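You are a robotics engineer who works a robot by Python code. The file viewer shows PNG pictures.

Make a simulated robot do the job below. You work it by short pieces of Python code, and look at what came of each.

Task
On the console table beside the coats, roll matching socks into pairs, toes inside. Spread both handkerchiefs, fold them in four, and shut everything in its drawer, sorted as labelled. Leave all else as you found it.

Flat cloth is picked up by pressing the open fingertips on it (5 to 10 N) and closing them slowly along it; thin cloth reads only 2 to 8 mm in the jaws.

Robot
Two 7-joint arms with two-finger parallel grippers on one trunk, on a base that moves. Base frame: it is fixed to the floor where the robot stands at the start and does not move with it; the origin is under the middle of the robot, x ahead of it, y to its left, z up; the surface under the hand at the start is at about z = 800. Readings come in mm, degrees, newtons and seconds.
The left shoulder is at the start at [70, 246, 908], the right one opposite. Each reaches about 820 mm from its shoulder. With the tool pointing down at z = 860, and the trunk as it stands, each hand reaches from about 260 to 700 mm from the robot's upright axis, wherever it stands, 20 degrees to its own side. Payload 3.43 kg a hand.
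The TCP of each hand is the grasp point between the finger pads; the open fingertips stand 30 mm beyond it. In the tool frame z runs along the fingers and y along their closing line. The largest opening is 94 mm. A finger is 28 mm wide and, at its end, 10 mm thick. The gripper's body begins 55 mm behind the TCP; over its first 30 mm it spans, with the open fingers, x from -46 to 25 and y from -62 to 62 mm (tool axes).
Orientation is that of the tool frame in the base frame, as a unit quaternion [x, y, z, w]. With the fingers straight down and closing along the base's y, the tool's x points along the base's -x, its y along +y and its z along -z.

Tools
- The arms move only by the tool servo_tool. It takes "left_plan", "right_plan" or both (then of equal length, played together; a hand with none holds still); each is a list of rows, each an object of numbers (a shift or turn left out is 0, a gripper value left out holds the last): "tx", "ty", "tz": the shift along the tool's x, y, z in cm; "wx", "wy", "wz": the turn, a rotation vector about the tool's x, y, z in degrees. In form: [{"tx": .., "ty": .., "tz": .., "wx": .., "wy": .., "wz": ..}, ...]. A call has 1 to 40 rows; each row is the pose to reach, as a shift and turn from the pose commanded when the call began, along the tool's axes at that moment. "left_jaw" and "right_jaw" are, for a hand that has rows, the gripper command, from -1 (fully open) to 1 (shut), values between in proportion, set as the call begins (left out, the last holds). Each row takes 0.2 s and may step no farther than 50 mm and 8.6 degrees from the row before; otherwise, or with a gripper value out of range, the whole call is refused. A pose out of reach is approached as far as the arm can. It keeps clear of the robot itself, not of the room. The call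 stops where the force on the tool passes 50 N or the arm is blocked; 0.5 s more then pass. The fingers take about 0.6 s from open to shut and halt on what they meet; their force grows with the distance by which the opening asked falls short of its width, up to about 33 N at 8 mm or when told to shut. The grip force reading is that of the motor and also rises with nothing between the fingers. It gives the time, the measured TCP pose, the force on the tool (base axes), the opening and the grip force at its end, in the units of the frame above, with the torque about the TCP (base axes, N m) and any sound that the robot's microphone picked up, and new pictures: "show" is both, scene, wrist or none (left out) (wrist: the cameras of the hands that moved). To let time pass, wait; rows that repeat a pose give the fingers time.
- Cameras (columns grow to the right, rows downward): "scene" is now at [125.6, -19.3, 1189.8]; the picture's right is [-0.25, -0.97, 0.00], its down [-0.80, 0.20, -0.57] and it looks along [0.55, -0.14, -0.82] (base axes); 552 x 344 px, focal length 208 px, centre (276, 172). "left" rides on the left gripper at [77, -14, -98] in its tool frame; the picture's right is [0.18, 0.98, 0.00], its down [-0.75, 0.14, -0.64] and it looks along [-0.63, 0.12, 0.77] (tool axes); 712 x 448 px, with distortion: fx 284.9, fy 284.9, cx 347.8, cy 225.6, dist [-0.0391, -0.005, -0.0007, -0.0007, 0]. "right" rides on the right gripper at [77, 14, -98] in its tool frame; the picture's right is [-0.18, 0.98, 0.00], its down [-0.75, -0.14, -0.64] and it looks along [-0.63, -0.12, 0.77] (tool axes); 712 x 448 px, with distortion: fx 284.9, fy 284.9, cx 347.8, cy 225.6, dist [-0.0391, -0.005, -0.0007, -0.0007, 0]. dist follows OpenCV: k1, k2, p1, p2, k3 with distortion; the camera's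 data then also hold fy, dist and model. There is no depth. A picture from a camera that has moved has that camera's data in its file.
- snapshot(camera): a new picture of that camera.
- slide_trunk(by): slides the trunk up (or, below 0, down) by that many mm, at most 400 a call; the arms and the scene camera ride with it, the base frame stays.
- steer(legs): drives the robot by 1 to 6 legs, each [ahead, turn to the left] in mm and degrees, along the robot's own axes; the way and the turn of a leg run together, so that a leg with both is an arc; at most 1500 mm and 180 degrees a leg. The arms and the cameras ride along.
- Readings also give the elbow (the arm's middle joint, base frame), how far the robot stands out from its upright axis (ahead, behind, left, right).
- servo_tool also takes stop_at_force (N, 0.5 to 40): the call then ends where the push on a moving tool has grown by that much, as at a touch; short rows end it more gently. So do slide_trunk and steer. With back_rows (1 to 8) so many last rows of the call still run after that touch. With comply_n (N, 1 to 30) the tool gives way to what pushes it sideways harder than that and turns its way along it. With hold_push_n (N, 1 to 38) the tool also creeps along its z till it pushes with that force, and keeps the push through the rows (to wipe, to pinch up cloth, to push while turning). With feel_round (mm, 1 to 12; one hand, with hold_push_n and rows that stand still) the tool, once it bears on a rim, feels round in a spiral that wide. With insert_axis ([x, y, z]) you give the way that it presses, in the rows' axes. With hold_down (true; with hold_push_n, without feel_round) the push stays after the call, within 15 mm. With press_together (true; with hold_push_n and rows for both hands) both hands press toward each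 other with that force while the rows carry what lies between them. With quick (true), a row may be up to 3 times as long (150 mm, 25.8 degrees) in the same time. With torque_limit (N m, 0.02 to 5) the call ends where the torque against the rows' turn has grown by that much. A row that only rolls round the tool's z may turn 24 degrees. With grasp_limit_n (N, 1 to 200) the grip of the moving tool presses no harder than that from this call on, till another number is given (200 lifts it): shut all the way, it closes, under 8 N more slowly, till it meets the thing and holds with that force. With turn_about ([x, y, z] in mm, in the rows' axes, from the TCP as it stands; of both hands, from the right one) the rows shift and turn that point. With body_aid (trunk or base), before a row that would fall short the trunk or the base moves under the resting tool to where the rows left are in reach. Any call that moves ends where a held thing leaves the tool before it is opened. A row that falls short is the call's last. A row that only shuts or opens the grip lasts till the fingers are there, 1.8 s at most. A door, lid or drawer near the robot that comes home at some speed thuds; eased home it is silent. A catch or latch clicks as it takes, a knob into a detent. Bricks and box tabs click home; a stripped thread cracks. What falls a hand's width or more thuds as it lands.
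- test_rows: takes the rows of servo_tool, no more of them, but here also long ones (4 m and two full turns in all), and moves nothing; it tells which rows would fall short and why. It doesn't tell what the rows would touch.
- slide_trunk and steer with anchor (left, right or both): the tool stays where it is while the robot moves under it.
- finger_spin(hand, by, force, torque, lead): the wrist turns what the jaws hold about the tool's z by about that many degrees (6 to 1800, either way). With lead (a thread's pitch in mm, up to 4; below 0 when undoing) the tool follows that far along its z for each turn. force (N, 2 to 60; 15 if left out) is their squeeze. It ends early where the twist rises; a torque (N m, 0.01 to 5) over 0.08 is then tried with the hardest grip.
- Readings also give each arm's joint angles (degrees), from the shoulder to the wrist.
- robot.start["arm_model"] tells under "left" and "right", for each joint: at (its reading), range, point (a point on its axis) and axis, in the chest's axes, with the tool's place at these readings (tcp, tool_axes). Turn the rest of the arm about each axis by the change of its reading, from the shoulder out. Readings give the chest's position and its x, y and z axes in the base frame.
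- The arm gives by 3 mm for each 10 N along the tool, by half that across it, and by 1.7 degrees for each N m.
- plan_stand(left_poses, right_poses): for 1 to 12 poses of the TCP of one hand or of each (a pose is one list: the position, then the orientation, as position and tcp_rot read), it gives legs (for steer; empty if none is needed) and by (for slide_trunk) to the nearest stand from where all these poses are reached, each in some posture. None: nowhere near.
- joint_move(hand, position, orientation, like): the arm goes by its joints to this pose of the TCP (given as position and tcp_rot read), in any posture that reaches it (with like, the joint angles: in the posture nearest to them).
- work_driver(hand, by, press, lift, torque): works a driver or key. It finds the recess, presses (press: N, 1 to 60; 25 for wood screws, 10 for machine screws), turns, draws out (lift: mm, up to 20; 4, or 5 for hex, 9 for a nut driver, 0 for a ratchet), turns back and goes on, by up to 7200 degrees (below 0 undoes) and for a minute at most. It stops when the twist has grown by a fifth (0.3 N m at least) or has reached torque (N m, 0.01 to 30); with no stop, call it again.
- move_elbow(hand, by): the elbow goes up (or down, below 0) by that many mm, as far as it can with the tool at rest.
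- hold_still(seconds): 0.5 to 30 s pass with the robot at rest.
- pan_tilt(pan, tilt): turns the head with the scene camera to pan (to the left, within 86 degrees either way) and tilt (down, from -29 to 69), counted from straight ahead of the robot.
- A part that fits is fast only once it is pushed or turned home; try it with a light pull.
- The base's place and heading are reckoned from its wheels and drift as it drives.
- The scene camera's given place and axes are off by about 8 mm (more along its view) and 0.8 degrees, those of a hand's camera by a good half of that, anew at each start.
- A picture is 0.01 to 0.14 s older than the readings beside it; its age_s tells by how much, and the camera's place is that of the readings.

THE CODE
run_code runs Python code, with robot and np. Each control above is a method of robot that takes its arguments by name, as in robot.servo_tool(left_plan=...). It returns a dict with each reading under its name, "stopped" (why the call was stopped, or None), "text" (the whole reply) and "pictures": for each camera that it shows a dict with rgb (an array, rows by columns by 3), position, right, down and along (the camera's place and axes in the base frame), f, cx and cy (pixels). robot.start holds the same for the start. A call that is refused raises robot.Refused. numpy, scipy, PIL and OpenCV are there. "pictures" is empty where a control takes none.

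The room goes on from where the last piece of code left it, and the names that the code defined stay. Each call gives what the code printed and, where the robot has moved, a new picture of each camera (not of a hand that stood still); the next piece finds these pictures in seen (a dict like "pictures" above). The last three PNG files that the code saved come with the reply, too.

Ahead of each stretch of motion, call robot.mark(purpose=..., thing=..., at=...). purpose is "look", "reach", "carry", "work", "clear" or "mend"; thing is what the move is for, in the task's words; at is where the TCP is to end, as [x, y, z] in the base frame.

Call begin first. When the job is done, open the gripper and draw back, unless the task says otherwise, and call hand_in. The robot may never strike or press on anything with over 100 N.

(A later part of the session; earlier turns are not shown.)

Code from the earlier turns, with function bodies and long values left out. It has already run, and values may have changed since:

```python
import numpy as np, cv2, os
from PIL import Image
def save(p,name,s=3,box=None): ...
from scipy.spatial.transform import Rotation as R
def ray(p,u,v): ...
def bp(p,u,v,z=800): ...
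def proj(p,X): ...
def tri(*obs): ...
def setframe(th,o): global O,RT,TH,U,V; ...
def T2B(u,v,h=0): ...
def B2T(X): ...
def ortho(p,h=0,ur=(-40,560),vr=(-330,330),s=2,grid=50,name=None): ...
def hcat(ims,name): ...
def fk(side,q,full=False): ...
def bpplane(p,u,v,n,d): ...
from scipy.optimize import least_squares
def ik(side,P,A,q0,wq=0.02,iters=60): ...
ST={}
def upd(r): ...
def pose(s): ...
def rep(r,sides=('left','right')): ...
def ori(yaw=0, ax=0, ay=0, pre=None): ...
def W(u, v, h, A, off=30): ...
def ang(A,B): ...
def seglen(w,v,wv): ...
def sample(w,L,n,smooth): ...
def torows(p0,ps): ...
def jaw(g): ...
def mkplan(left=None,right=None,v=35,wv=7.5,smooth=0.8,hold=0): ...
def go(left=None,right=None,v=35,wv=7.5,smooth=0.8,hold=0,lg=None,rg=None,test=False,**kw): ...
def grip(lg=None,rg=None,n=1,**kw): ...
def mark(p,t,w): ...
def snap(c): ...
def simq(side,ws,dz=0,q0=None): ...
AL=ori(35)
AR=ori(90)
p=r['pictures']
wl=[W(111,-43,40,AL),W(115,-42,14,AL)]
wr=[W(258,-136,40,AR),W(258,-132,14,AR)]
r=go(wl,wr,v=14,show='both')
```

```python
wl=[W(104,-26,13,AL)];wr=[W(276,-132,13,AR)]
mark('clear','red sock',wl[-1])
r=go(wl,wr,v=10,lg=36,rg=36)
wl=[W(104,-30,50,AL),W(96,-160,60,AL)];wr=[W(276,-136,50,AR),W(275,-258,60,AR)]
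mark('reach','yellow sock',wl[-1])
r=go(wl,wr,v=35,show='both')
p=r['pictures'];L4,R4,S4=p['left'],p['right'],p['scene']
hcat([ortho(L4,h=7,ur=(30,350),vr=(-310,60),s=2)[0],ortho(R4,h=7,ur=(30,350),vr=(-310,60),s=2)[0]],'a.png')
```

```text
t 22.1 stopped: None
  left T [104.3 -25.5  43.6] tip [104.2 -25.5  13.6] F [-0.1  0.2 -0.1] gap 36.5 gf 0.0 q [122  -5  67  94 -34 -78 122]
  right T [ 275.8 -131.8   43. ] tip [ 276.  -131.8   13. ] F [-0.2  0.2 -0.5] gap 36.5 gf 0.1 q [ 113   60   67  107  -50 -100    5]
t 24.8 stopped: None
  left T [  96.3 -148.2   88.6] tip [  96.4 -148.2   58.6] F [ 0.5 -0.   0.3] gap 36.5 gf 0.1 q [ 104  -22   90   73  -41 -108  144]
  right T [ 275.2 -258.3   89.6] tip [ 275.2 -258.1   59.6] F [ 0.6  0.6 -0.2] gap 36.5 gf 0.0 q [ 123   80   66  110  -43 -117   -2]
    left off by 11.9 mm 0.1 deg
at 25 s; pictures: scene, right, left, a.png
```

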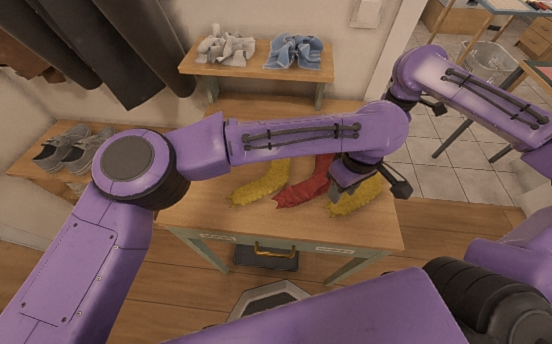

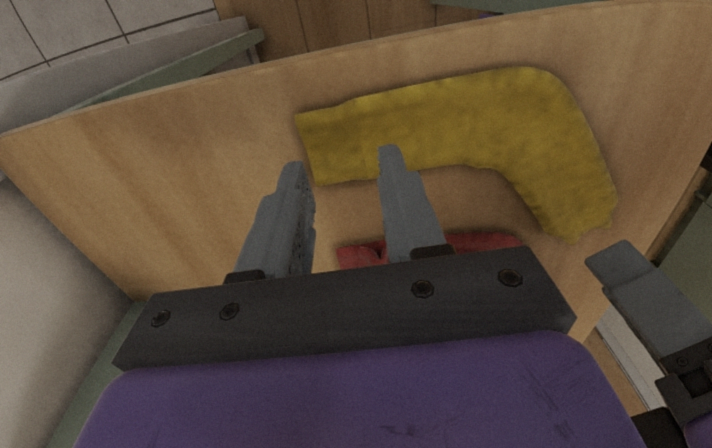

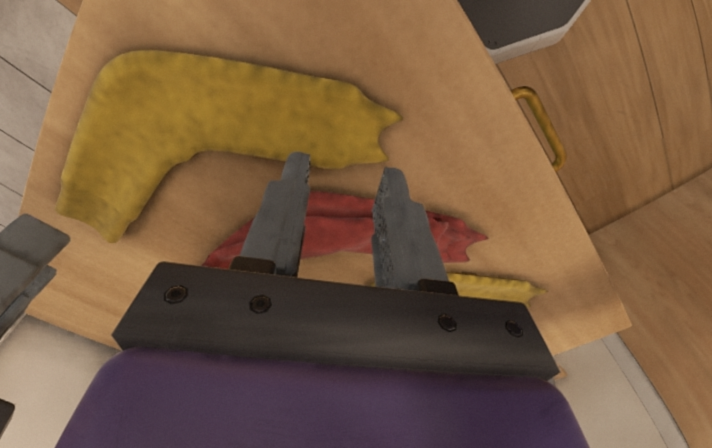

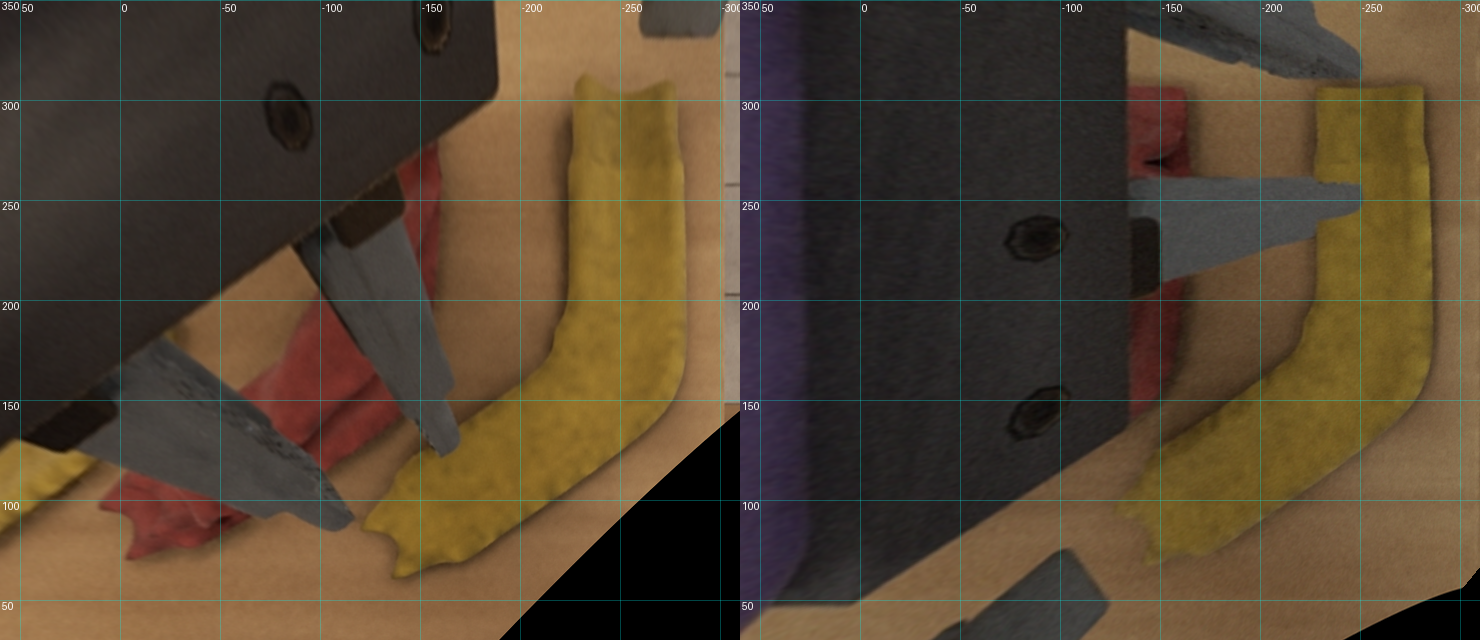

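```python
for ay in (0,-8,8,-15,15):
    print(ay);go([W(97,-165,8,ori(35,0,ay))],[W(278,-255,8,AR)],test=True)
```

```text
0
3 rows: left hand would fall short: row 1, 2, 3 (row 1: the arm would meet the robot's body; short by 9.0 mm and 0.0 degrees; no clear posture reaches the last pose from here; it does with the tool turned by [-15.0, -4.0, 0.0] degrees about the base axes; with body_aid the robot looks for a place from which the rows are in reach)
-8
3 rows: left hand would fall short: row 1, 2, 3 (row 1: the arm would meet the robot's body; short by 11.0 mm and 2.0 degrees; no clear posture reaches the last pose from here; it does with the tool turned by [-14.0, -4.0, -2.0] degrees about the base axes; with body_aid the robot looks for a place from which the rows are in reach)
8
3 rows: left hand would fall short: row 2, 3 (row 2: the arm would meet the robot's body; short by 19.0 mm and 3.0 degrees; no clear posture reaches the last pose from here; it does with the tool turned by [-14.0, -4.0, 2.0] degrees about the base axes; with body_aid the robot looks for a place from which the rows are in reach)
-15
4 rows: left hand would fall short: row 1, 2, 3, 4 (row 1: the arm would meet the robot's body; short by 8.0 mm and 2.0 degrees; no clear posture reaches the last pose from here; it does with the tool turned by [-14.0, -4.0, -4.0] degrees about the base axes; with body_aid the robot looks for a place from which the rows are in reach)
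15
4 rows: every row is in reach
at 25 s; pictures: scene
```

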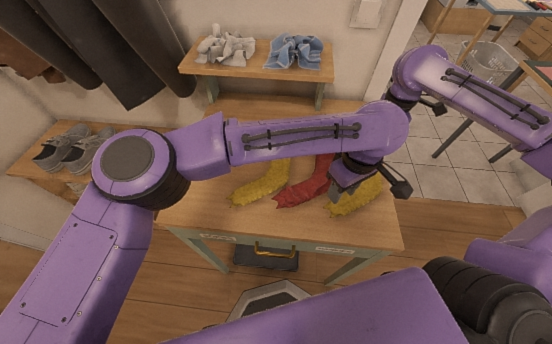

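```python
mark('reach','yellow sock',pose('left'))
r=rep(robot.steer(legs=[[0,-20.5]],anchor='both'));print(ST['robot x, y, heading'],ST['chest position'])
L4,R4,S4=snap('left'),snap('right'),r['pictures']['scene']
hcat([ortho(L4,h=7,ur=(-10,350),vr=(-310,60),s=2)[0],ortho(R4,h=7,ur=(-10,350),vr=(-310,60),s=2)[0]],'a.png')
go([W(97,-165,8,AL)],[W(278,-255,8,AR)],test=True);
```

```text
t 28.7 stopped: None
  left T [  96.1 -149.6   88.3] tip [  96.2 -149.8   58.3] F [ 0.7 -0.5  0.2] gap 36.5 gf 0.0 q [ 107    3   86   94  -41 -104  158]
  right T [ 275.  -260.1   89.2] tip [ 274.9 -260.    59.2] F [ 0.9 -0.3 -0.3] gap 36.5 gf 0.1 q [ 111   42   72   88  -41 -105  -14]
[79.9, -1.3, -20.6] [79.0, -0.1, 1008.9]
3 rows: every row is in reach
at 29 s; pictures: scene, a.png
```

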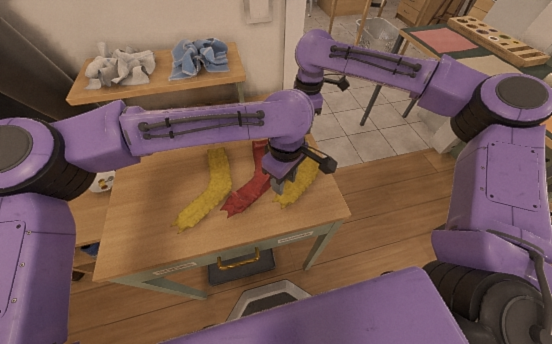

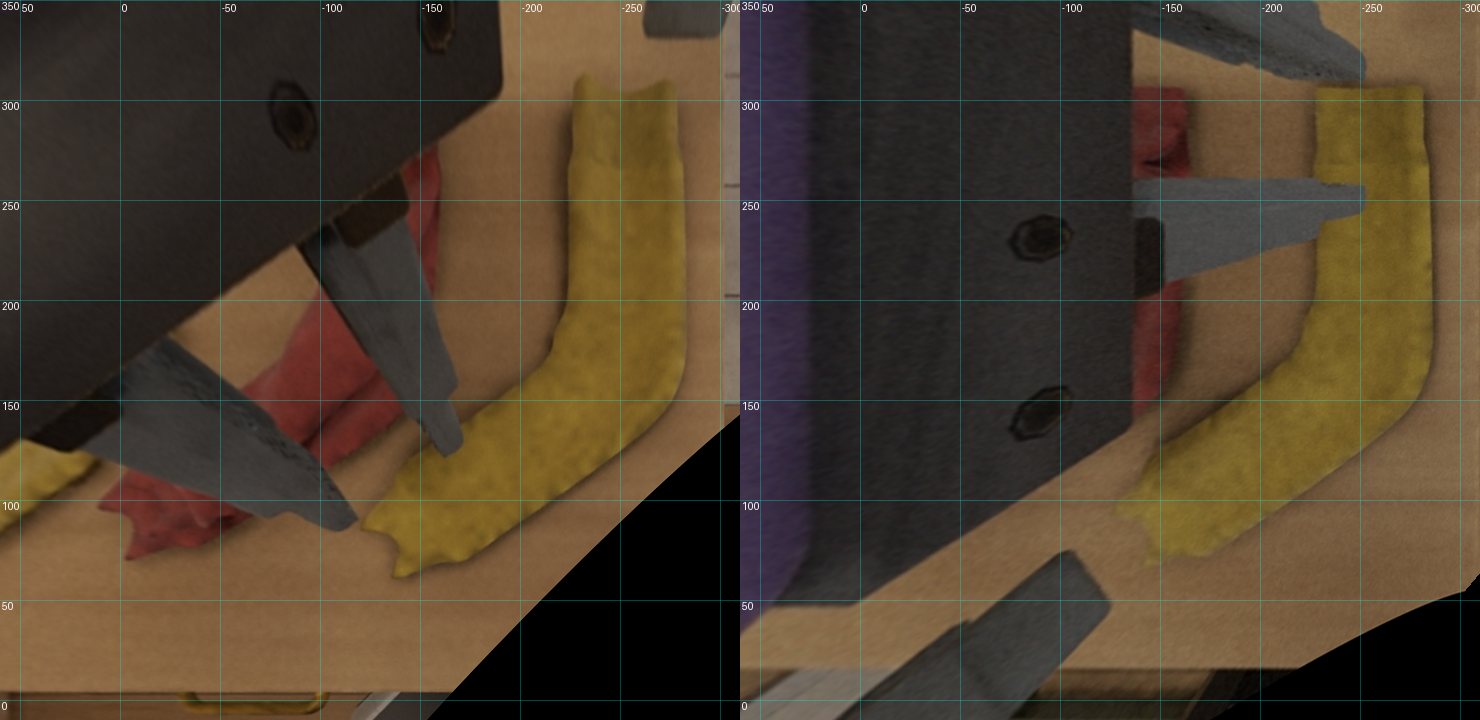

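```python
def press(sides,n=5,f=6):
    return rep(robot.servo_tool(**{s+'_plan':[{'tz':0}]*n for s in sides},hold_push_n=f),sides)
wl=[W(92,-158,9,AL)];wr=[W(281,-254,9,AR)]
mark('reach','yellow sock',wl[-1])
r=go(wl,wr,v=20,lg=28,rg=28)
r=press(('left','right'),4)
mark('work','yellow sock',wl[-1])
sh=[0.1,0.4,0.7,1.0,1.1,1.1]
r=rep(robot.servo_tool(left_plan=[{'ty':-x} for x in sh],right_plan=[{'ty':x} for x in sh],left_jaw=1,right_jaw=1,hold_push_n=6,grasp_limit_n=15,show='both'))
```

```text
t 29.9 stopped: None
  left T [  92.1 -157.2   39.3] tip [  92.1 -157.2    9.3] F [ 0.4 -0.2  0.7] gap 28.1 gf 0.1 q [106   1  80  95 -47 -95 155]
  right T [ 281.7 -253.4   39.5] tip [ 281.6 -253.3    9.5] F [-0.   0.6  0.4] gap 28.1 gf 0.1 q [106  40  70  87 -47 -98 -17]
t 31.0 stopped: None
  left T [  91.9 -157.2   35.1] tip [  92.  -157.2    5.1] F [0.8 0.7 7.4] gap 27.9 gf 0.2 q [105   0  79  95 -48 -94 155]
  right T [ 280.6 -253.1   35.9] tip [ 280.7 -253.     5.9] F [ 1.1 -0.4  4.7] gap 28.1 gf 0.2 q [106  40  70  87 -47 -98 -17]
t 33.7 stopped: None
  left T [  97.3 -166.1   35.2] tip [  97.4 -166.2    5.2] F [-1.3  2.1  6.7] gap 3.4 gf 16.3 q [105  -1  79  92 -47 -94 154]
  right T [ 269.5 -252.9   35.8] tip [ 269.6 -252.8    5.8] F [ 1.7 -0.6  6.1] gap 4.3 gf 15.7 q [107  42  69  90 -48 -97 -16]
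at 34 s; pictures: scene, right, left
```

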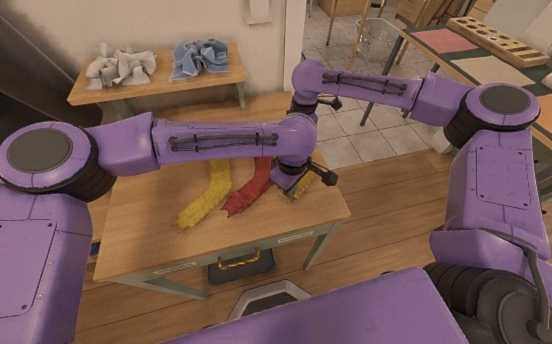

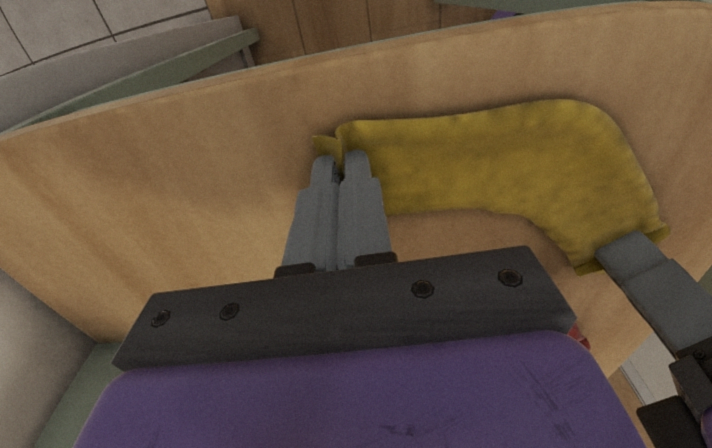

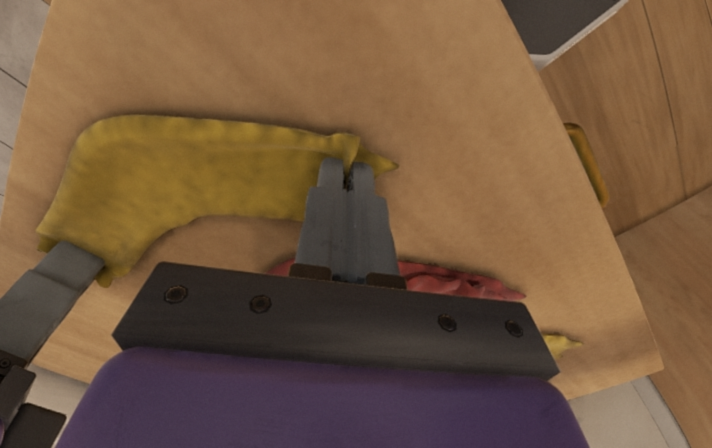

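```python
wl=[W(97,-166,80,AL),W(95,-110,105,AL),W(88,20,105,AL),W(87,70,80,AL)];wr=[W(270,-253,80,AR),W(268,-195,105,AR),W(263,-62,105,AR),W(263,-10,80,AR)]
mark('carry','yellow sock',wl[-1])
r=go(wl,wr,v=28,show='wrist')
r=robot.pan_tilt(pan=6,tilt=55);upd(r)
save(r['pictures']['scene'],'a.png',5,(150,80,400,260))
```

```text
t 37.0 stopped: None
  left T [ 86.7  68.7 108.3] tip [86.7 68.9 78.3] F [ 0.5 -0.4  0.1] gap 3.2 gf 16.3 q [ 118   46   78  127  -36 -104  146]
  right T [263.5 -10.7 106.2] tip [263.4 -10.9  76.2] F [ 0.9 -1.4 -0.3] gap 4.3 gf 15.9 q [ 111    3   73   65  -32 -103    0]
    right off by 3.9 mm 0.4 deg
at 38 s; pictures: scene, right, left, a.png
```

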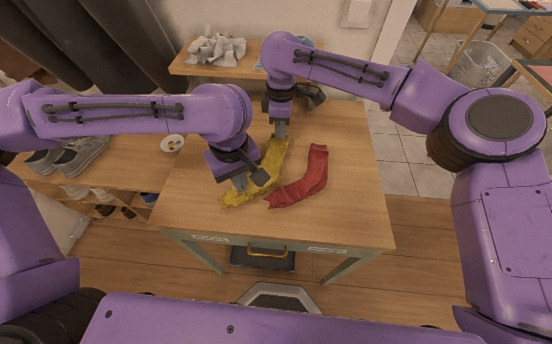

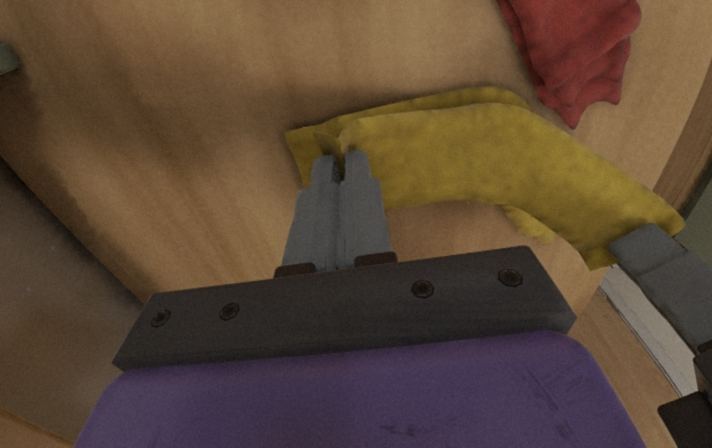

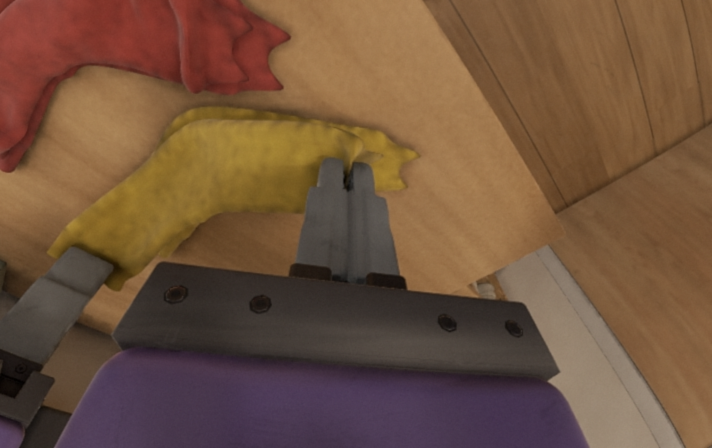

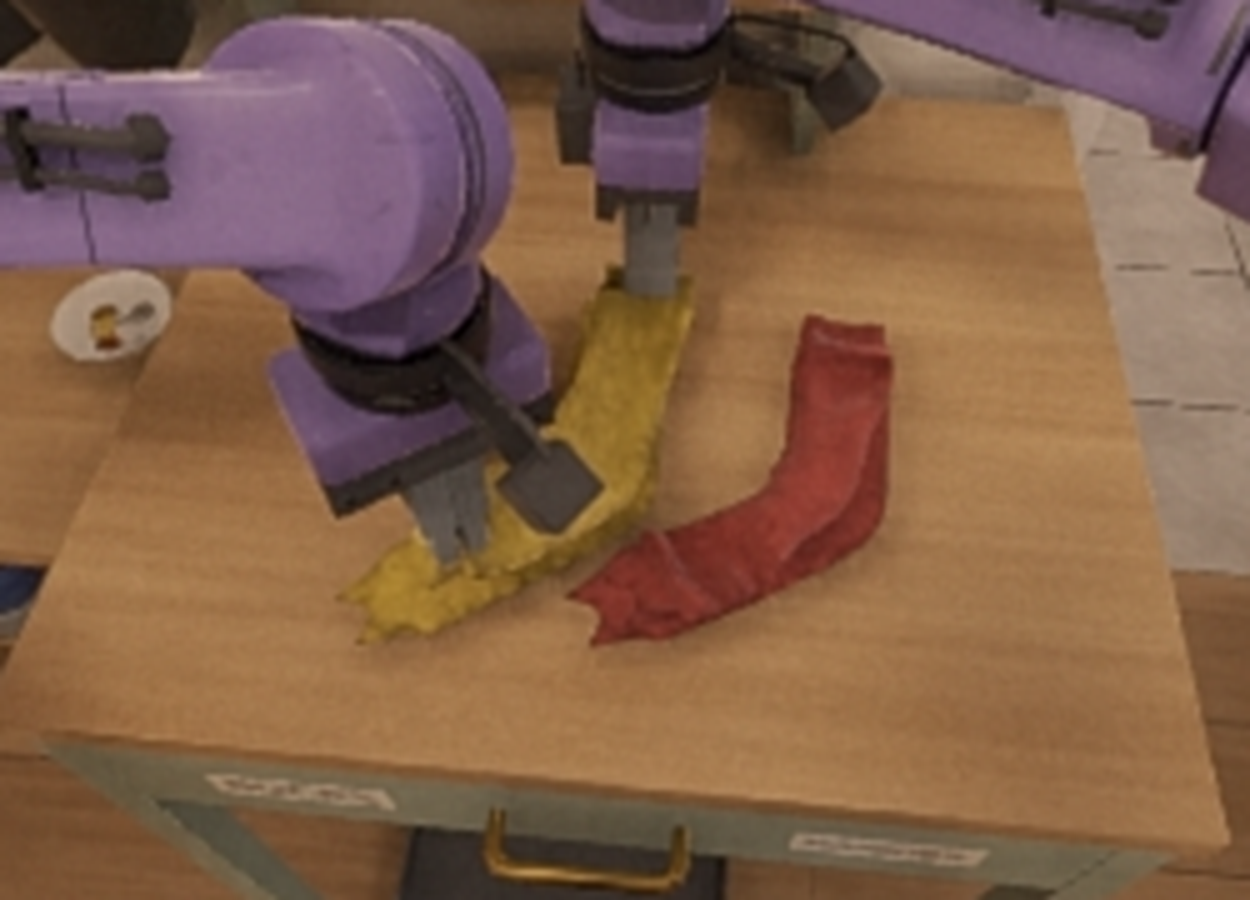

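```python
wl=[W(89,80,45,AL),W(93,96,14,AL)];wr=[W(267,-2,45,AR),W(274,10,14,AR)]
mark('carry','yellow sock',wl[-1])
r=go(wl,wr,v=16)
mark('clear','yellow sock',W(86,106,50,AL))
r=go([W(86,106,13,AL)],[W(286,10,13,AR)],v=10,lg=30,rg=30)
r=go([W(84,110,50,AL)],[W(284,8,40,AR),W(240,-90,110,AR)],v=30,show='both')
p=r['pictures'];L5,R5,S5=p['left'],p['right'],p['scene']
hcat([ortho(L5,h=9,ur=(30,350),vr=(-180,170),s=2)[0],ortho(S5,h=9,ur=(30,350),vr=(-180,170),s=2)[0]],'a.png')
```

```text
t 39.9 stopped: None
  left T [93.  96.6 44.4] tip [92.9 96.5 14.4] F [0.6 0.2 0.6] gap 3.2 gf 15.9 q [111  52  74 130 -50 -99 141]
  right T [273.8  10.2  44.6] tip [273.7  10.3  14.6] F [-0.3 -0.4  0.1] gap 4.3 gf 16.6 q [105  -2  70  59 -36 -97  -4]
t 41.1 stopped: None
  left T [ 86.  106.2  42.7] tip [ 85.9 106.2  12.7] F [ 0.5 -0.2 -0.1] gap 30.4 gf 0.0 q [111  55  73 132 -50 -99 140]
  right T [286.1  10.2  41.8] tip [285.9  10.   11.8] F [ 0.   0.2 -0.2] gap 30.4 gf 0.0 q [104  -5  70  54 -36 -98  -6]
t 43.2 stopped: None
  left T [ 84.3 109.9  79.9] tip [ 84.2 109.8  49.9] F [0.3 0.3 0.4] gap 30.2 gf 0.1 q [ 116   56   75  132  -42 -104  141]
  right T [238.7 -90.5 140.3] tip [238.9 -90.3 110.3] F [ 0.4 -0.1 -0.3] gap 30.2 gf 0.0 q [ 118   20   72   84  -30 -104    1]
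at 43 s; pictures: scene, right, left, a.png
```

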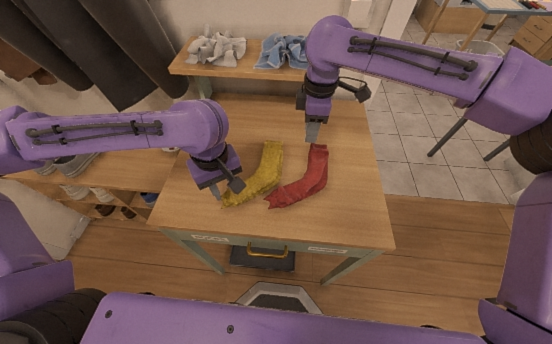

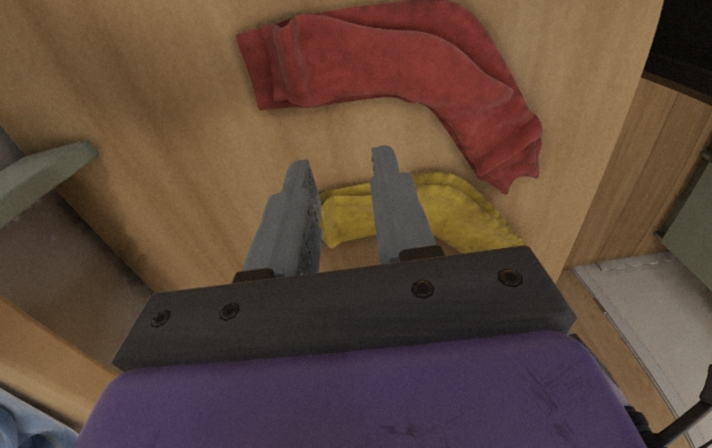

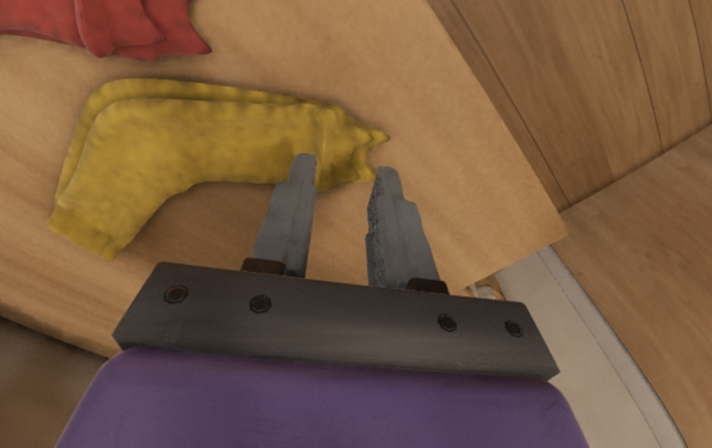

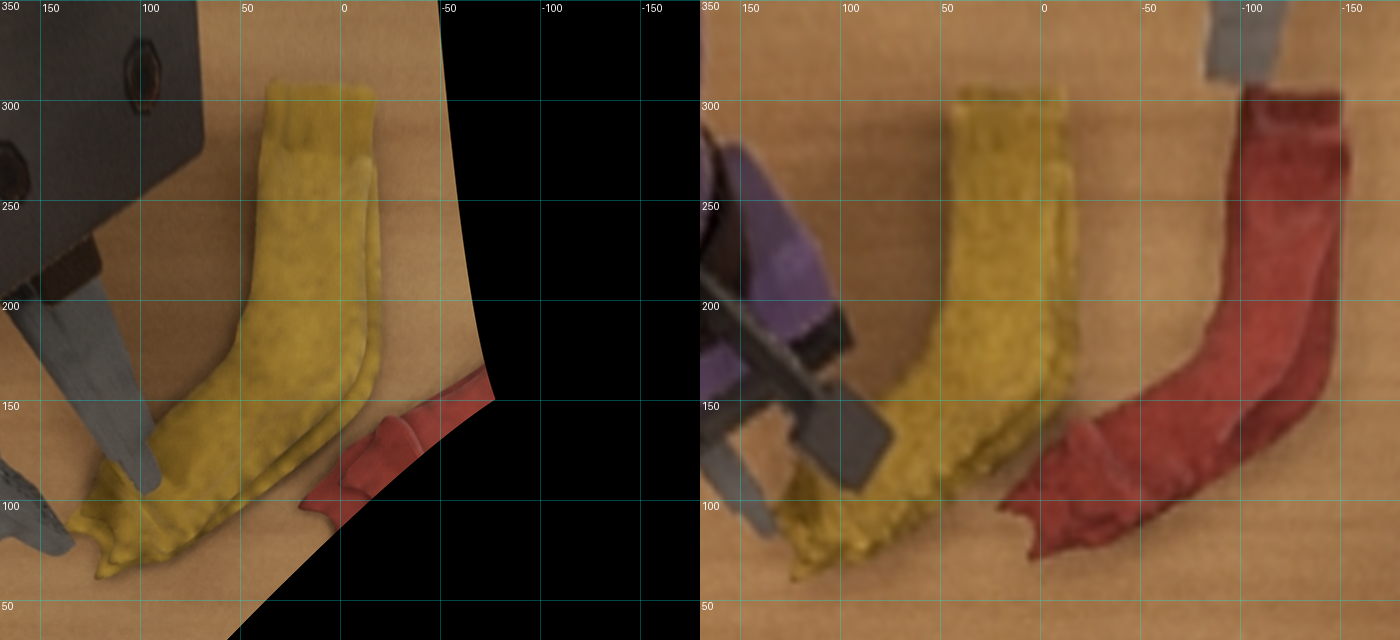

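```python
def chest():return np.array(ST['chest position'],float),np.array(ST['chest axes']).T
def fkB(side,q):
    C,CA=chest();P,A=fk(side,q);u,_,vt=np.linalg.svd(CA@A);return CA@P+C,u@vt
def hor(alpha,beta,roll):
    # tool z at heading alpha (from +u toward +v), tips down by beta; roll 0: camera up
    a,b=np.radians([alpha,beta]);z=np.array([np.cos(a)*np.cos(b),np.sin(a)*np.cos(b),-np.sin(b)])
    x=np.array([0,0,1.])-z*z[2];x/=np.linalg.norm(x);A=RT@np.stack([x,np.cross(z,x),z],1)
    return A@R.from_rotvec([0,0,np.radians(roll)]).as_matrix()
def straight(side,P,A,q5,q6=0,free=None):
    free=U if free is None else free
    def f(x):
        p,a=fkB(side,[*x[:4],q5,q6,x[4]]);return np.r_[(p-P-free*x[5])/200,R.from_matrix(A.T@a).as_rotvec()]
    best=None
    for q7 in (-120,0,120):
        s=least_squares(f,[90,35,80,110,q7,0],x_scale=[1,1,1,1,1,3])
        if best is None or s.cost<best.cost-1e-9:best=s
    x=best.x;return np.array([*x[:4],q5,q6,(x[4]+180)%360-180]),P+free*x[5],best.cost
for al in (65,75,85):
  for be in (0,10,20):
    q,P,c=straight('right',T2B(150,70,170),hor(al,be,180),150)
    C,CA=chest();pts=fk('right',q,True)[2]
    print(al,be,q,B2T(P),round(c,6),'elbow',B2T(CA@pts[3]+C))
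print(B2T(ST['chest position']))
save(L5,'a.png',5,(220,60,440,220))
```

```text
65 0 [ 81.5  26.   93.5  91.6 150.    0.  112.4] [306.7  70.  170. ] 0.0 elbow [  58.3 -393.   173.8]
65 10 [100.7  24.5  75.7  91.9 150.    0.  129.5] [305.  70. 170.] 0.0 elbow [  59.8 -386.6  256.1]
65 20 [119.4  20.5  60.3  97.8 150.    0.  146.3] [273.6  70.  170. ] 0.0 elbow [  39.4 -369.6  336.9]
75 0 [ 81.2  33.8  92.4 109.3 150.    0.  112.2] [205.9  70.  170. ] 0.0 elbow [  41.8 -429.1  173.8]
75 10 [101.5  32.1  76.5 109.2 150.    0.  126.9] [206.7  70.  170. ] 0.0 elbow [  44.4 -422.   257.4]
75 20 [120.9  27.5  63.1 113.3 150.    0.  141.8] [180.6  70.  170. ] 0.0 elbow [  25.5 -402.7  338.9]
85 0 [ 81.   38.6  90.9 124.  150.    0.  111.5] [104.2  70.  170. ] 0.0 elbow [  29.2 -450.   174.2]
85 10 [102.2  36.8  77.1 123.7 150.    0.  125.1] [107.1  70.  170. ] 0.0 elbow [  32.6 -442.5  258.3]
85 20 [122.1  31.8  65.8 126.4 150.    0.  139.2] [ 85.8  70.  170. ] 0.0 elbow [  14.7 -422.   340.1]
[-280.   -44.3  212.1]
at 43 s; pictures: a.png
```

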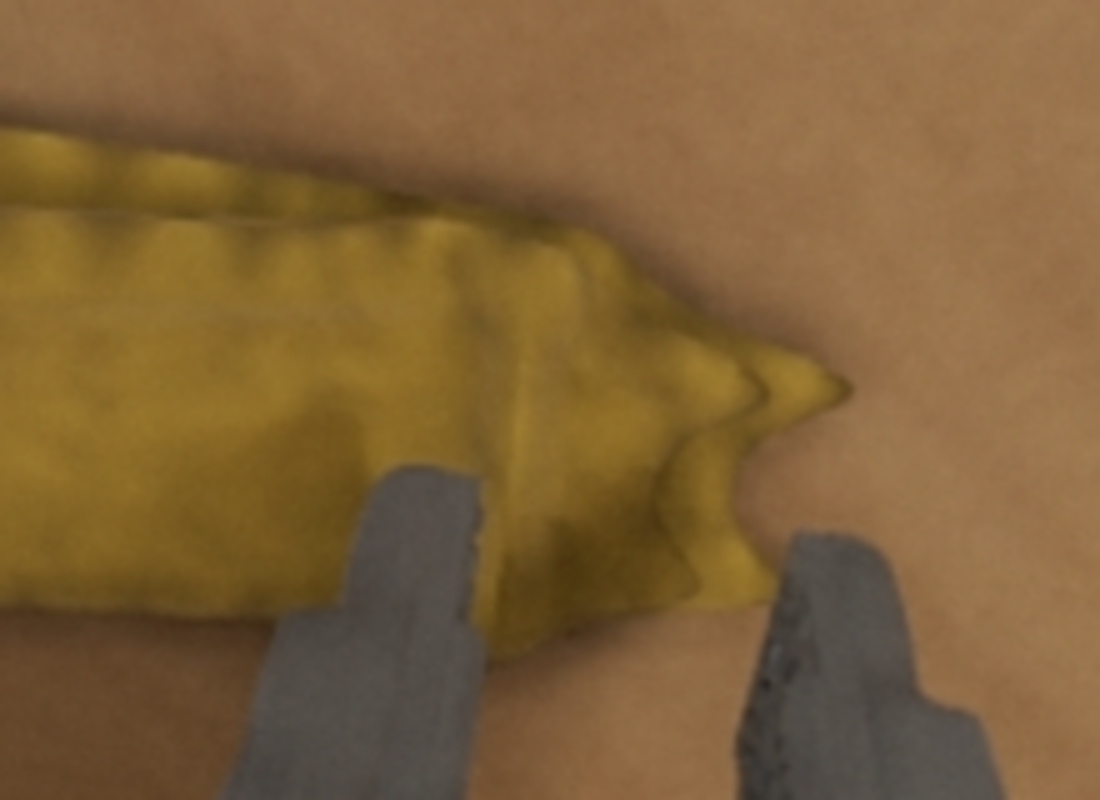

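```python
w=W(102,83,14,AL);mark('reach','yellow socks',w)
r=go([w],v=20,lg=38)
r=press(('left',),6,8)
mark('work','yellow socks',w)
r=grip(lg=0,n=5,hold_push_n=8,grasp_limit_n=15,show='wrist')
save(r['pictures']['left'],'a.png',5,(220,60,470,250))
```

```text
t 44.5 stopped: None
  left T [101.9  82.6  43.8] tip [102.1  82.7  13.8] F [0.3 0.4 0.2] gap 38.3 gf 0.0 q [110  48  74 127 -50 -98 142]
t 45.9 stopped: None
  left T [101.9  82.4  37.1] tip [102.1  82.4   7.1] F [0.2 1.  8.8] gap 38.3 gf 0.0 q [109  48  74 127 -52 -97 142]
t 48.9 stopped: None
  left T [102.3  82.2  37.1] tip [102.6  82.3   7.1] F [-0.   1.8  8.2] gap 5.9 gf 17.6 q [109  48  74 127 -52 -97 142]
at 49 s; pictures: scene, left, a.png
```

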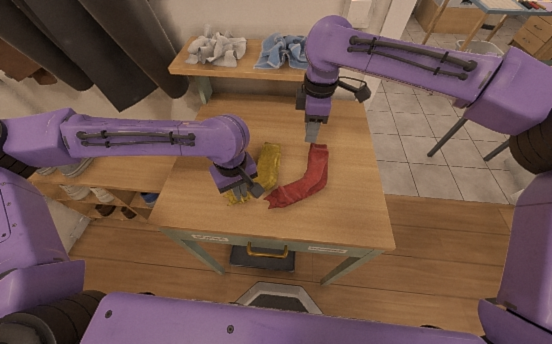

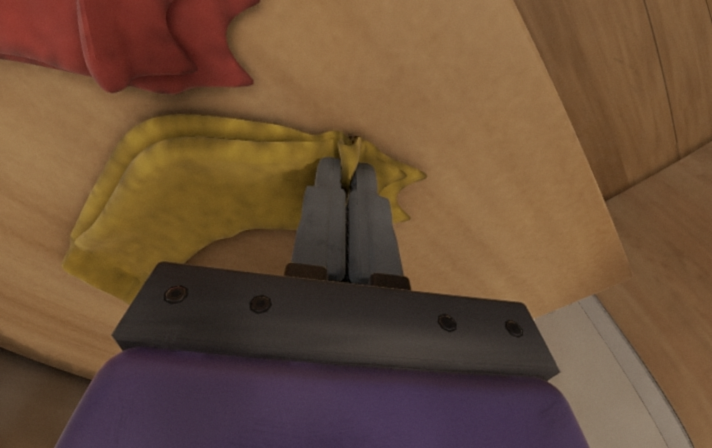

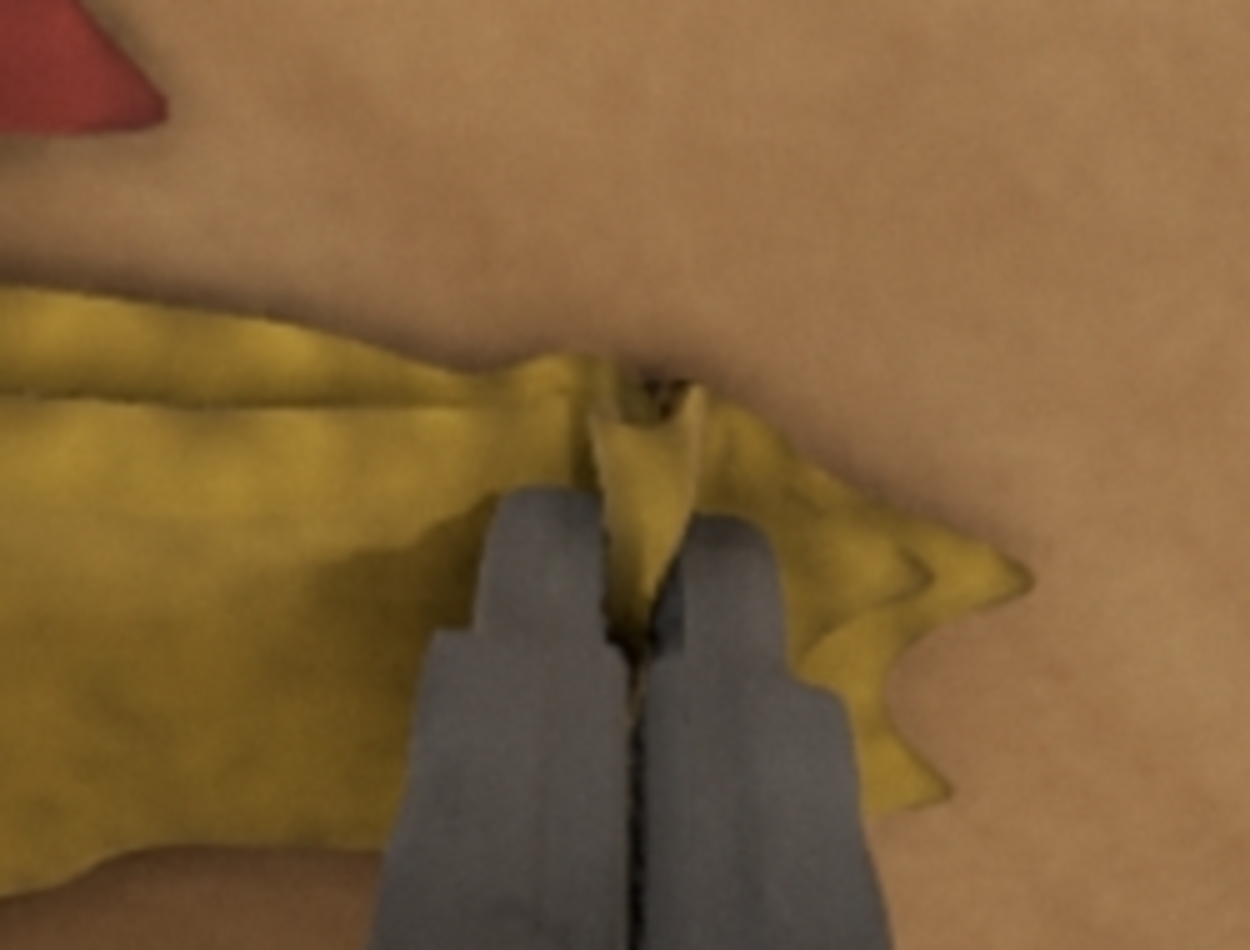

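```python
AL2=ori(75,0,12)
wl=[W(112,72,60,ori(40,0,3)),W(205,62,185,AL2)]
simq('left',wl)
r=go(wl,test=True)
if 'every row' in r['text']:
    mark('carry','yellow socks',wl[-1]);r=go(wl,v=25,show='both')
    save(r['pictures']['scene'],'a.png',5,(150,60,400,240))
```

```text
left [ 115   46   76  122  -39 -101  144] err 0 0 elbow [ -5.4 390.  299. ] wrist [120.8  79.4 279.7]
left [ 126   38   75   92  -18 -108  163] err 0 0 elbow [ -3.6 354.6 349.6] wrist [216.7 106.3 400.3]
8 rows: every row is in reach
t 51.5 stopped: None
  left T [207.8  68.7 210.6] tip [206.   62.7 181.3] F [ 0.2 -0.  -0.2] gap 5.8 gf 17.0 q [ 131   36   68   93  -16 -104  158]
    left off by 4.0 mm 0.4 deg
at 52 s; pictures: scene, left, a.png
```

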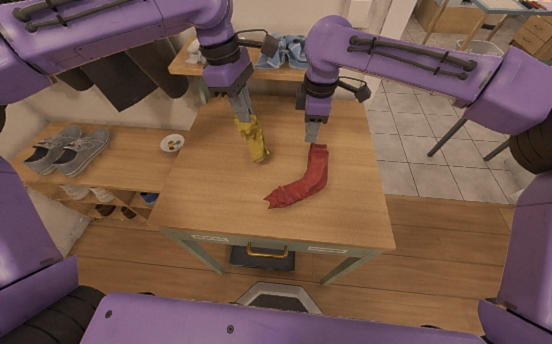

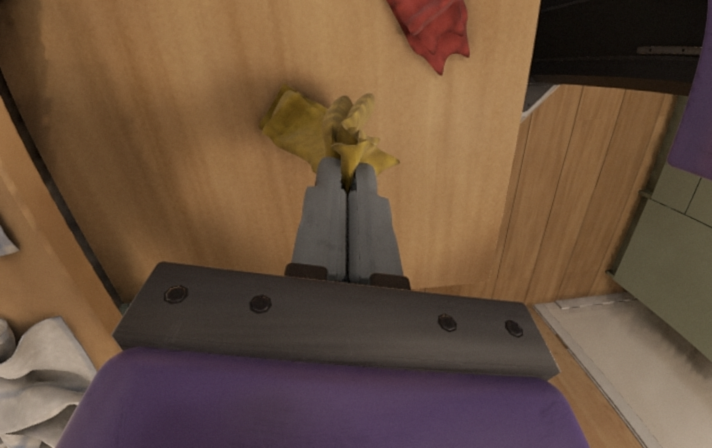

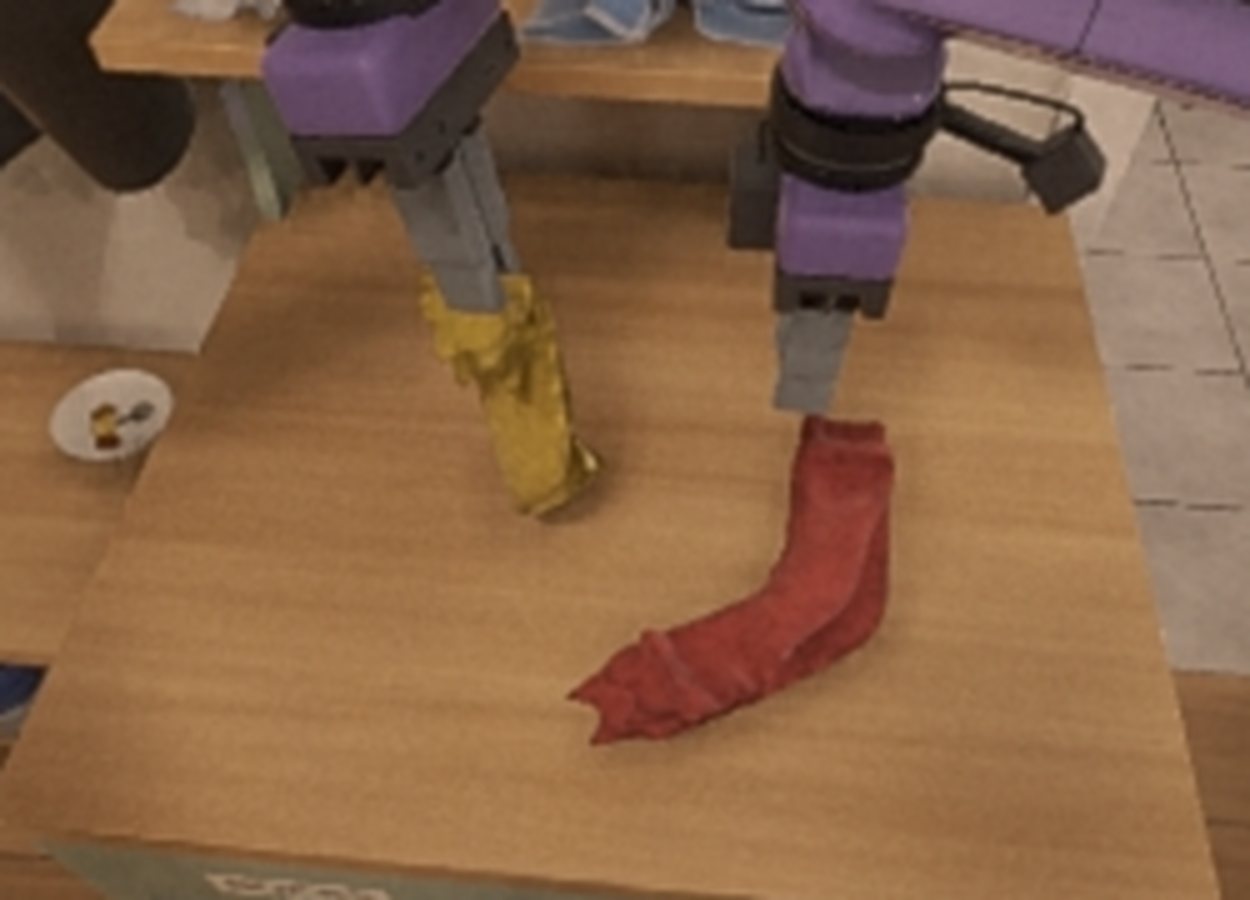

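```python
def ikfix(side,P,A,q0,j=4):
    q0=np.array(q0,float);idx=[i for i in range(7) if i!=j]
    def f(x):
        q=q0.copy();q[idx]=x;p,a=fkB(side,q);return np.r_[(p-P)/200,R.from_matrix(A.T@a).as_rotvec(),(x-q0[idx])*1e-5]
    s=least_squares(f,q0[idx]);q=q0.copy();q[idx]=s.x;return q,s.cost
PL,ALm=pose('left');tipL=PL+30*ALm[:,2]
AC=hor(75,12,180);PC=tipL+18*ALm[:,2]-4*AC[:,2];print(B2T(PC))
for q5 in (120,135,150):
    for back in (0,40,80):
        print(q5,back,ikfix('right',PC-back*AC[:,2],AC,[101,32,76,109,q5,0,130]))
def jpath(side,q0,q1,n=8):
    C,CA=chest()
    for t in np.linspace(0,1,n+1):
        q=np.array(q0)*(1-t)+np.array(q1)*t;p,a=fkB(side,q);pts=fk(side,q,True)[2]
        print(np.round(q).astype(int),'tip',B2T(p+30*a[:,2]),'cam',B2T(p+a@[90,14,-98]),'wrist',B2T(CA@pts[5]+C),'z',np.round(RT.T@a[:,2]*100))
q1,_=ikfix('right',PC-80*AC[:,2],AC,[101,32,76,109,150,0,130])
jpath('right',ST['right_joint angles'],q1)
```

```text
[203.9  55.3 164.5]
120 0 (array([102.4,  34.7,  75.8, 111.2, 120. ,   2.3, 155.8]), np.float64(3.413556289249332e-08))
120 40 (array([100.1,  43.3,  79.5, 116.7, 120. ,   7.2, 150.9]), np.float64(3.457545473130294e-08))
120 80 (array([ 96. ,  51.9,  85.2, 121.5, 120. ,  13.4, 145.7]), np.float64(5.425581036699201e-08))
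135 0 (array([103.3,  34.5,  74.8, 111.2, 135. ,   1.7, 141.6]), np.float64(7.80630482726537e-09))
135 40 (array([103.1,  42.9,  76.4, 116.7, 135. ,   5.4, 138.3]), np.float64(1.4027101056943086e-08))
135 80 (array([102. ,  51.4,  78.9, 121.5, 135. ,  10.5, 134.3]), np.float64(3.339156715065399e-08))
150 0 (array([103.9,  34.4,  74.3, 111.2, 150. ,   1.4, 127.1]), np.float64(1.596341587323329e-09))
150 40 (array([105. ,  42.5,  74.4, 116.7, 150. ,   4.5, 124.7]), np.float64(1.1897308538687515e-08))
150 80 (array([106.1,  50.8,  74.6, 121.5, 150. ,   8.9, 121.7]), np.float64(3.421096480128082e-08))
[ 118   20   72   84  -30 -104    1] tip [238.6 -89.3 110.1] cam [ 223.9 -180.   237.6] wrist [237.9 -90.5 330.1] z [   0.    1. -100.]
[117  23  73  88  -8 -90  16] tip [156.5 -15.7 127.6] cam [ 146.  -140.5  222.4] wrist [ 231.2 -106.3  313.6] z [-34.  41. -85.]
[115  27  73  93  15 -76  31] tip [112.6  38.4 194.4] cam [ 98.2 -98.3 270.3] wrist [ 222.6 -121.6  297.7] z [-50.  73. -47.]
[114  31  73  98  37 -62  46] tip [120.1  63.2 271.6] cam [113.4 -77.2 341.8] wrist [ 212.1 -136.4  282.5] z [-42.  91.  -5.]
[112  35  73 102  60 -47  61] tip [167.4  60.7 320.6] cam [183.7 -84.5 378.4] wrist [ 199.9 -150.5  268.2] z [-15.  96.  24.]
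[111  39  74 107  82 -33  77] tip [224.2  42.5 320.6] cam [ 261.8 -108.3  343.8] wrist [ 186.  -163.9  254.7] z [17. 94. 30.]
[109  43  74 112 105 -19  92] tip [257.2  22.6 277. ] cam [ 290.5 -128.7  251. ] wrist [ 170.6 -176.7  242.3] z [39. 91. 16.]
[108  47  74 117 127  -5 107] tip [245.6  10.7 216.9] cam [ 242.8 -133.6  154.8] wrist [ 153.8 -188.7  230.9] z [42. 91. -6.]
[106  51  75 121 150   9 122] tip [191.3   8.  174.9] cam [ 140.5 -127.3  113.5] wrist [ 135.6 -199.8  220.6] z [ 25.  94. -21.]
at 52 s; pictures: none, as the robot has not moved
```

```python
q1,_=ikfix('right',PC-75*AC[:,2],AC,[101,32,76,109,150,0,130])
qm=np.array([106,55,74,118,0,-12,60.])
jpath('right',ST['right_joint angles'],qm,6);jpath('right',qm,q1,6)
print('left cam',B2T(PL+ALm@[85,-14,-98]))
```

```text
[ 118   20   72   84  -30 -104    1] tip [238.6 -89.3 110.1] cam [ 223.9 -180.   237.6] wrist [237.9 -90.5 330.1] z [   0.    1. -100.]
[116  25  73  89 -25 -88  11] tip [207.8 -53.8 101.3] cam [ 179.1 -169.4  203.8] wrist [ 233.3 -118.8  309.9] z [-12.  30. -95.]
[114  31  73  95 -20 -73  21] tip [187.1 -23.1 111.4] cam [ 138.6 -147.8  193.7] wrist [ 225.  -145.8  290. ] z [-17.  56. -81.]
[112  37  73 101 -15 -58  31] tip [180.1  -2.5 133.6] cam [ 111.7 -124.1  205.8] wrist [ 213.2 -171.3  270.8] z [-15.  77. -62.]
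[110  43  73 106 -10 -43  40] tip [187.1   4.  159.2] cam [ 104.4 -107.8  232.4] wrist [ 197.9 -194.9  252.7] z [ -5.  90. -42.]
[108  49  74 112  -5 -27  50] tip [205.   -5.4 179.9] cam [ 117.3 -106.3  262.3] wrist [ 179.7 -216.6  235.8] z [ 12.  96. -25.]
[106  55  74 118   0 -12  60] tip [228.3 -29.9 188.7] cam [ 144.9 -123.6  283.2] wrist [ 158.7 -236.1  220.6] z [ 32.  94. -15.]
[106  55  74 118   0 -12  60] tip [228.3 -29.9 188.7] cam [ 144.9 -123.6  283.2] wrist [ 158.7 -236.1  220.6] z [ 32.  94. -15.]
[106  54  74 118  25  -9  70] tip [232.  -23.6 202.1] cam [ 195.7 -138.1  303.4] wrist [ 155.3 -229.   220.5] z [35. 93. -8.]
[106  53  74 119  50  -5  81] tip [237.5 -19.9 204.8] cam [ 243.8 -155.9  283.2] wrist [ 151.9 -222.   220.4] z [39. 92. -7.]
[106  52  74 119  75  -2  91] tip [238.7 -15.7 198. ] cam [ 267.8 -166.4  231.4] wrist [ 148.3 -215.1  220.3] z [ 41.  91. -10.]
[106  51  74 120 100   2 101] tip [231.6  -9.1 186.3] cam [ 255.1 -163.5  169.5] wrist [ 144.6 -208.3  220.1] z [ 40.  91. -15.]
[106  51  74 120 125   5 112] tip [215.3   0.7 176.3] cam [ 207.7 -147.   123.4] wrist [ 140.8 -201.6  219.9] z [ 34.  92. -20.]
[106  50  75 121 150   8 122] tip [192.5  12.8 173.9] cam [ 141.8 -122.6  112.4] wrist [ 136.9 -195.1  219.6] z [ 25.  94. -21.]
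left cam [206.    4.5 324.2]
at 52 s; pictures: none, as the robot has not moved
```

```python
def jm(side,q):
    P,A=fkB(side,q)
    return rep(robot.joint_move(hand=side,position=[float(x) for x in P],orientation=[float(x) for x in R.from_matrix(A).as_quat()],like=[float(x) for x in q]),(side,))
mark('reach','yellow socks',PC)
r=jm('right',qm);print(r['text'][:300])
if not r['stopped'] and np.abs(np.array(ST['right_joint angles'])-qm).max()<45:
    r=jm('right',q1)
```

```text
t 54.1 stopped: None
  right T [219.1 -58.1 192.8] tip [228.4 -29.9 188.5] F [-2.3 -0.3  0. ] gap 30.2 gf 0.1 q [105  55  74 118   0 -12  60]
time: 54.1
left_position: [575.5, -64.0, 1007.6]
left_tcp_rot: [-0.457, 0.883, -0.046, -0.095]
left_contact_force: [0.3, -0.1, 0.0]
left_ft_torque: [0.01, 0.05, -0.07]
left_finger_gap: 5.8
left_grasp_force: 16.6
left_joint angles: [130.6, 36.4, 67.7, 92.7, -15.9, -103.4, 158.3]
left_elbow: [468.0, 2
t 57.8 stopped: None
  right T [185.1 -15.7 180.2] tip [192.6  12.7 174. ] F [-1.8 -1.6 -0.4] gap 30.2 gf 0.1 q [105  50  75 121 147   9 125]
at 58 s; pictures: scene, right
```

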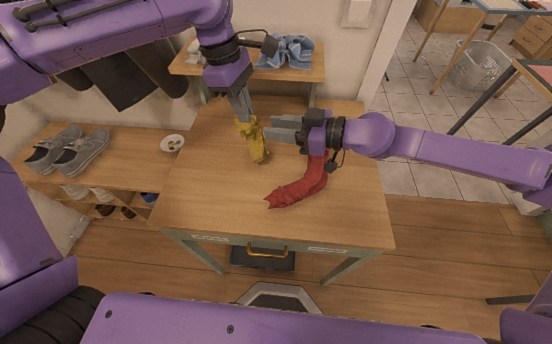

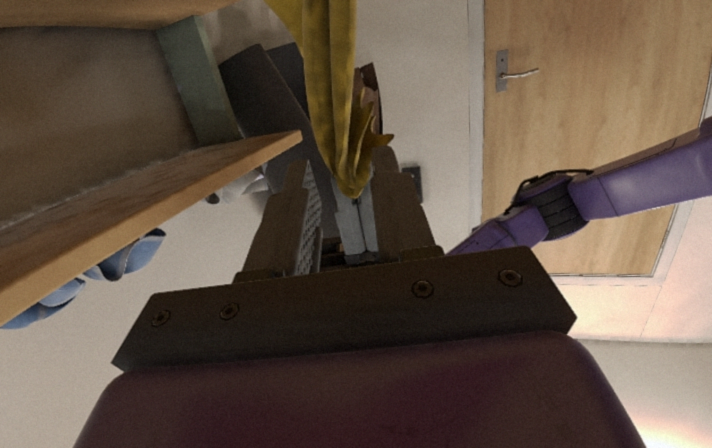

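```python
PL,ALm=pose('left');tipL=PL+30*ALm[:,2];PC=tipL+18*ALm[:,2]-3*AC[:,2]
r=go(right=[(PC,AC)],test=True)
if 'every row' in r['text']:
    mark('reach','yellow socks',PC)
    r=go(right=[(PC,AC)],v=14,rg=62,show='both')
    hcat([Image.fromarray(snap('left')['rgb']).crop((220,30,480,270)).resize((780,720),Image.LANCZOS),Image.fromarray(r['pictures']['right']['rgb']).crop((220,30,480,270)).resize((780,720),Image.LANCZOS)],'a.png')
    save(r['pictures']['scene'],'b.png',6,(190,70,370,200))
```

```text
4 rows: every row is in reach
t 59.7 stopped: None
  right T [203.6  55.8 164.3] tip [211.2  84.2 158.2] F [-2.  -1.4 -0.4] gap 62.3 gf 0.2 q [104  34  75 111 149   1 128]
at 60 s; pictures: scene, right, a.png, b.png
```

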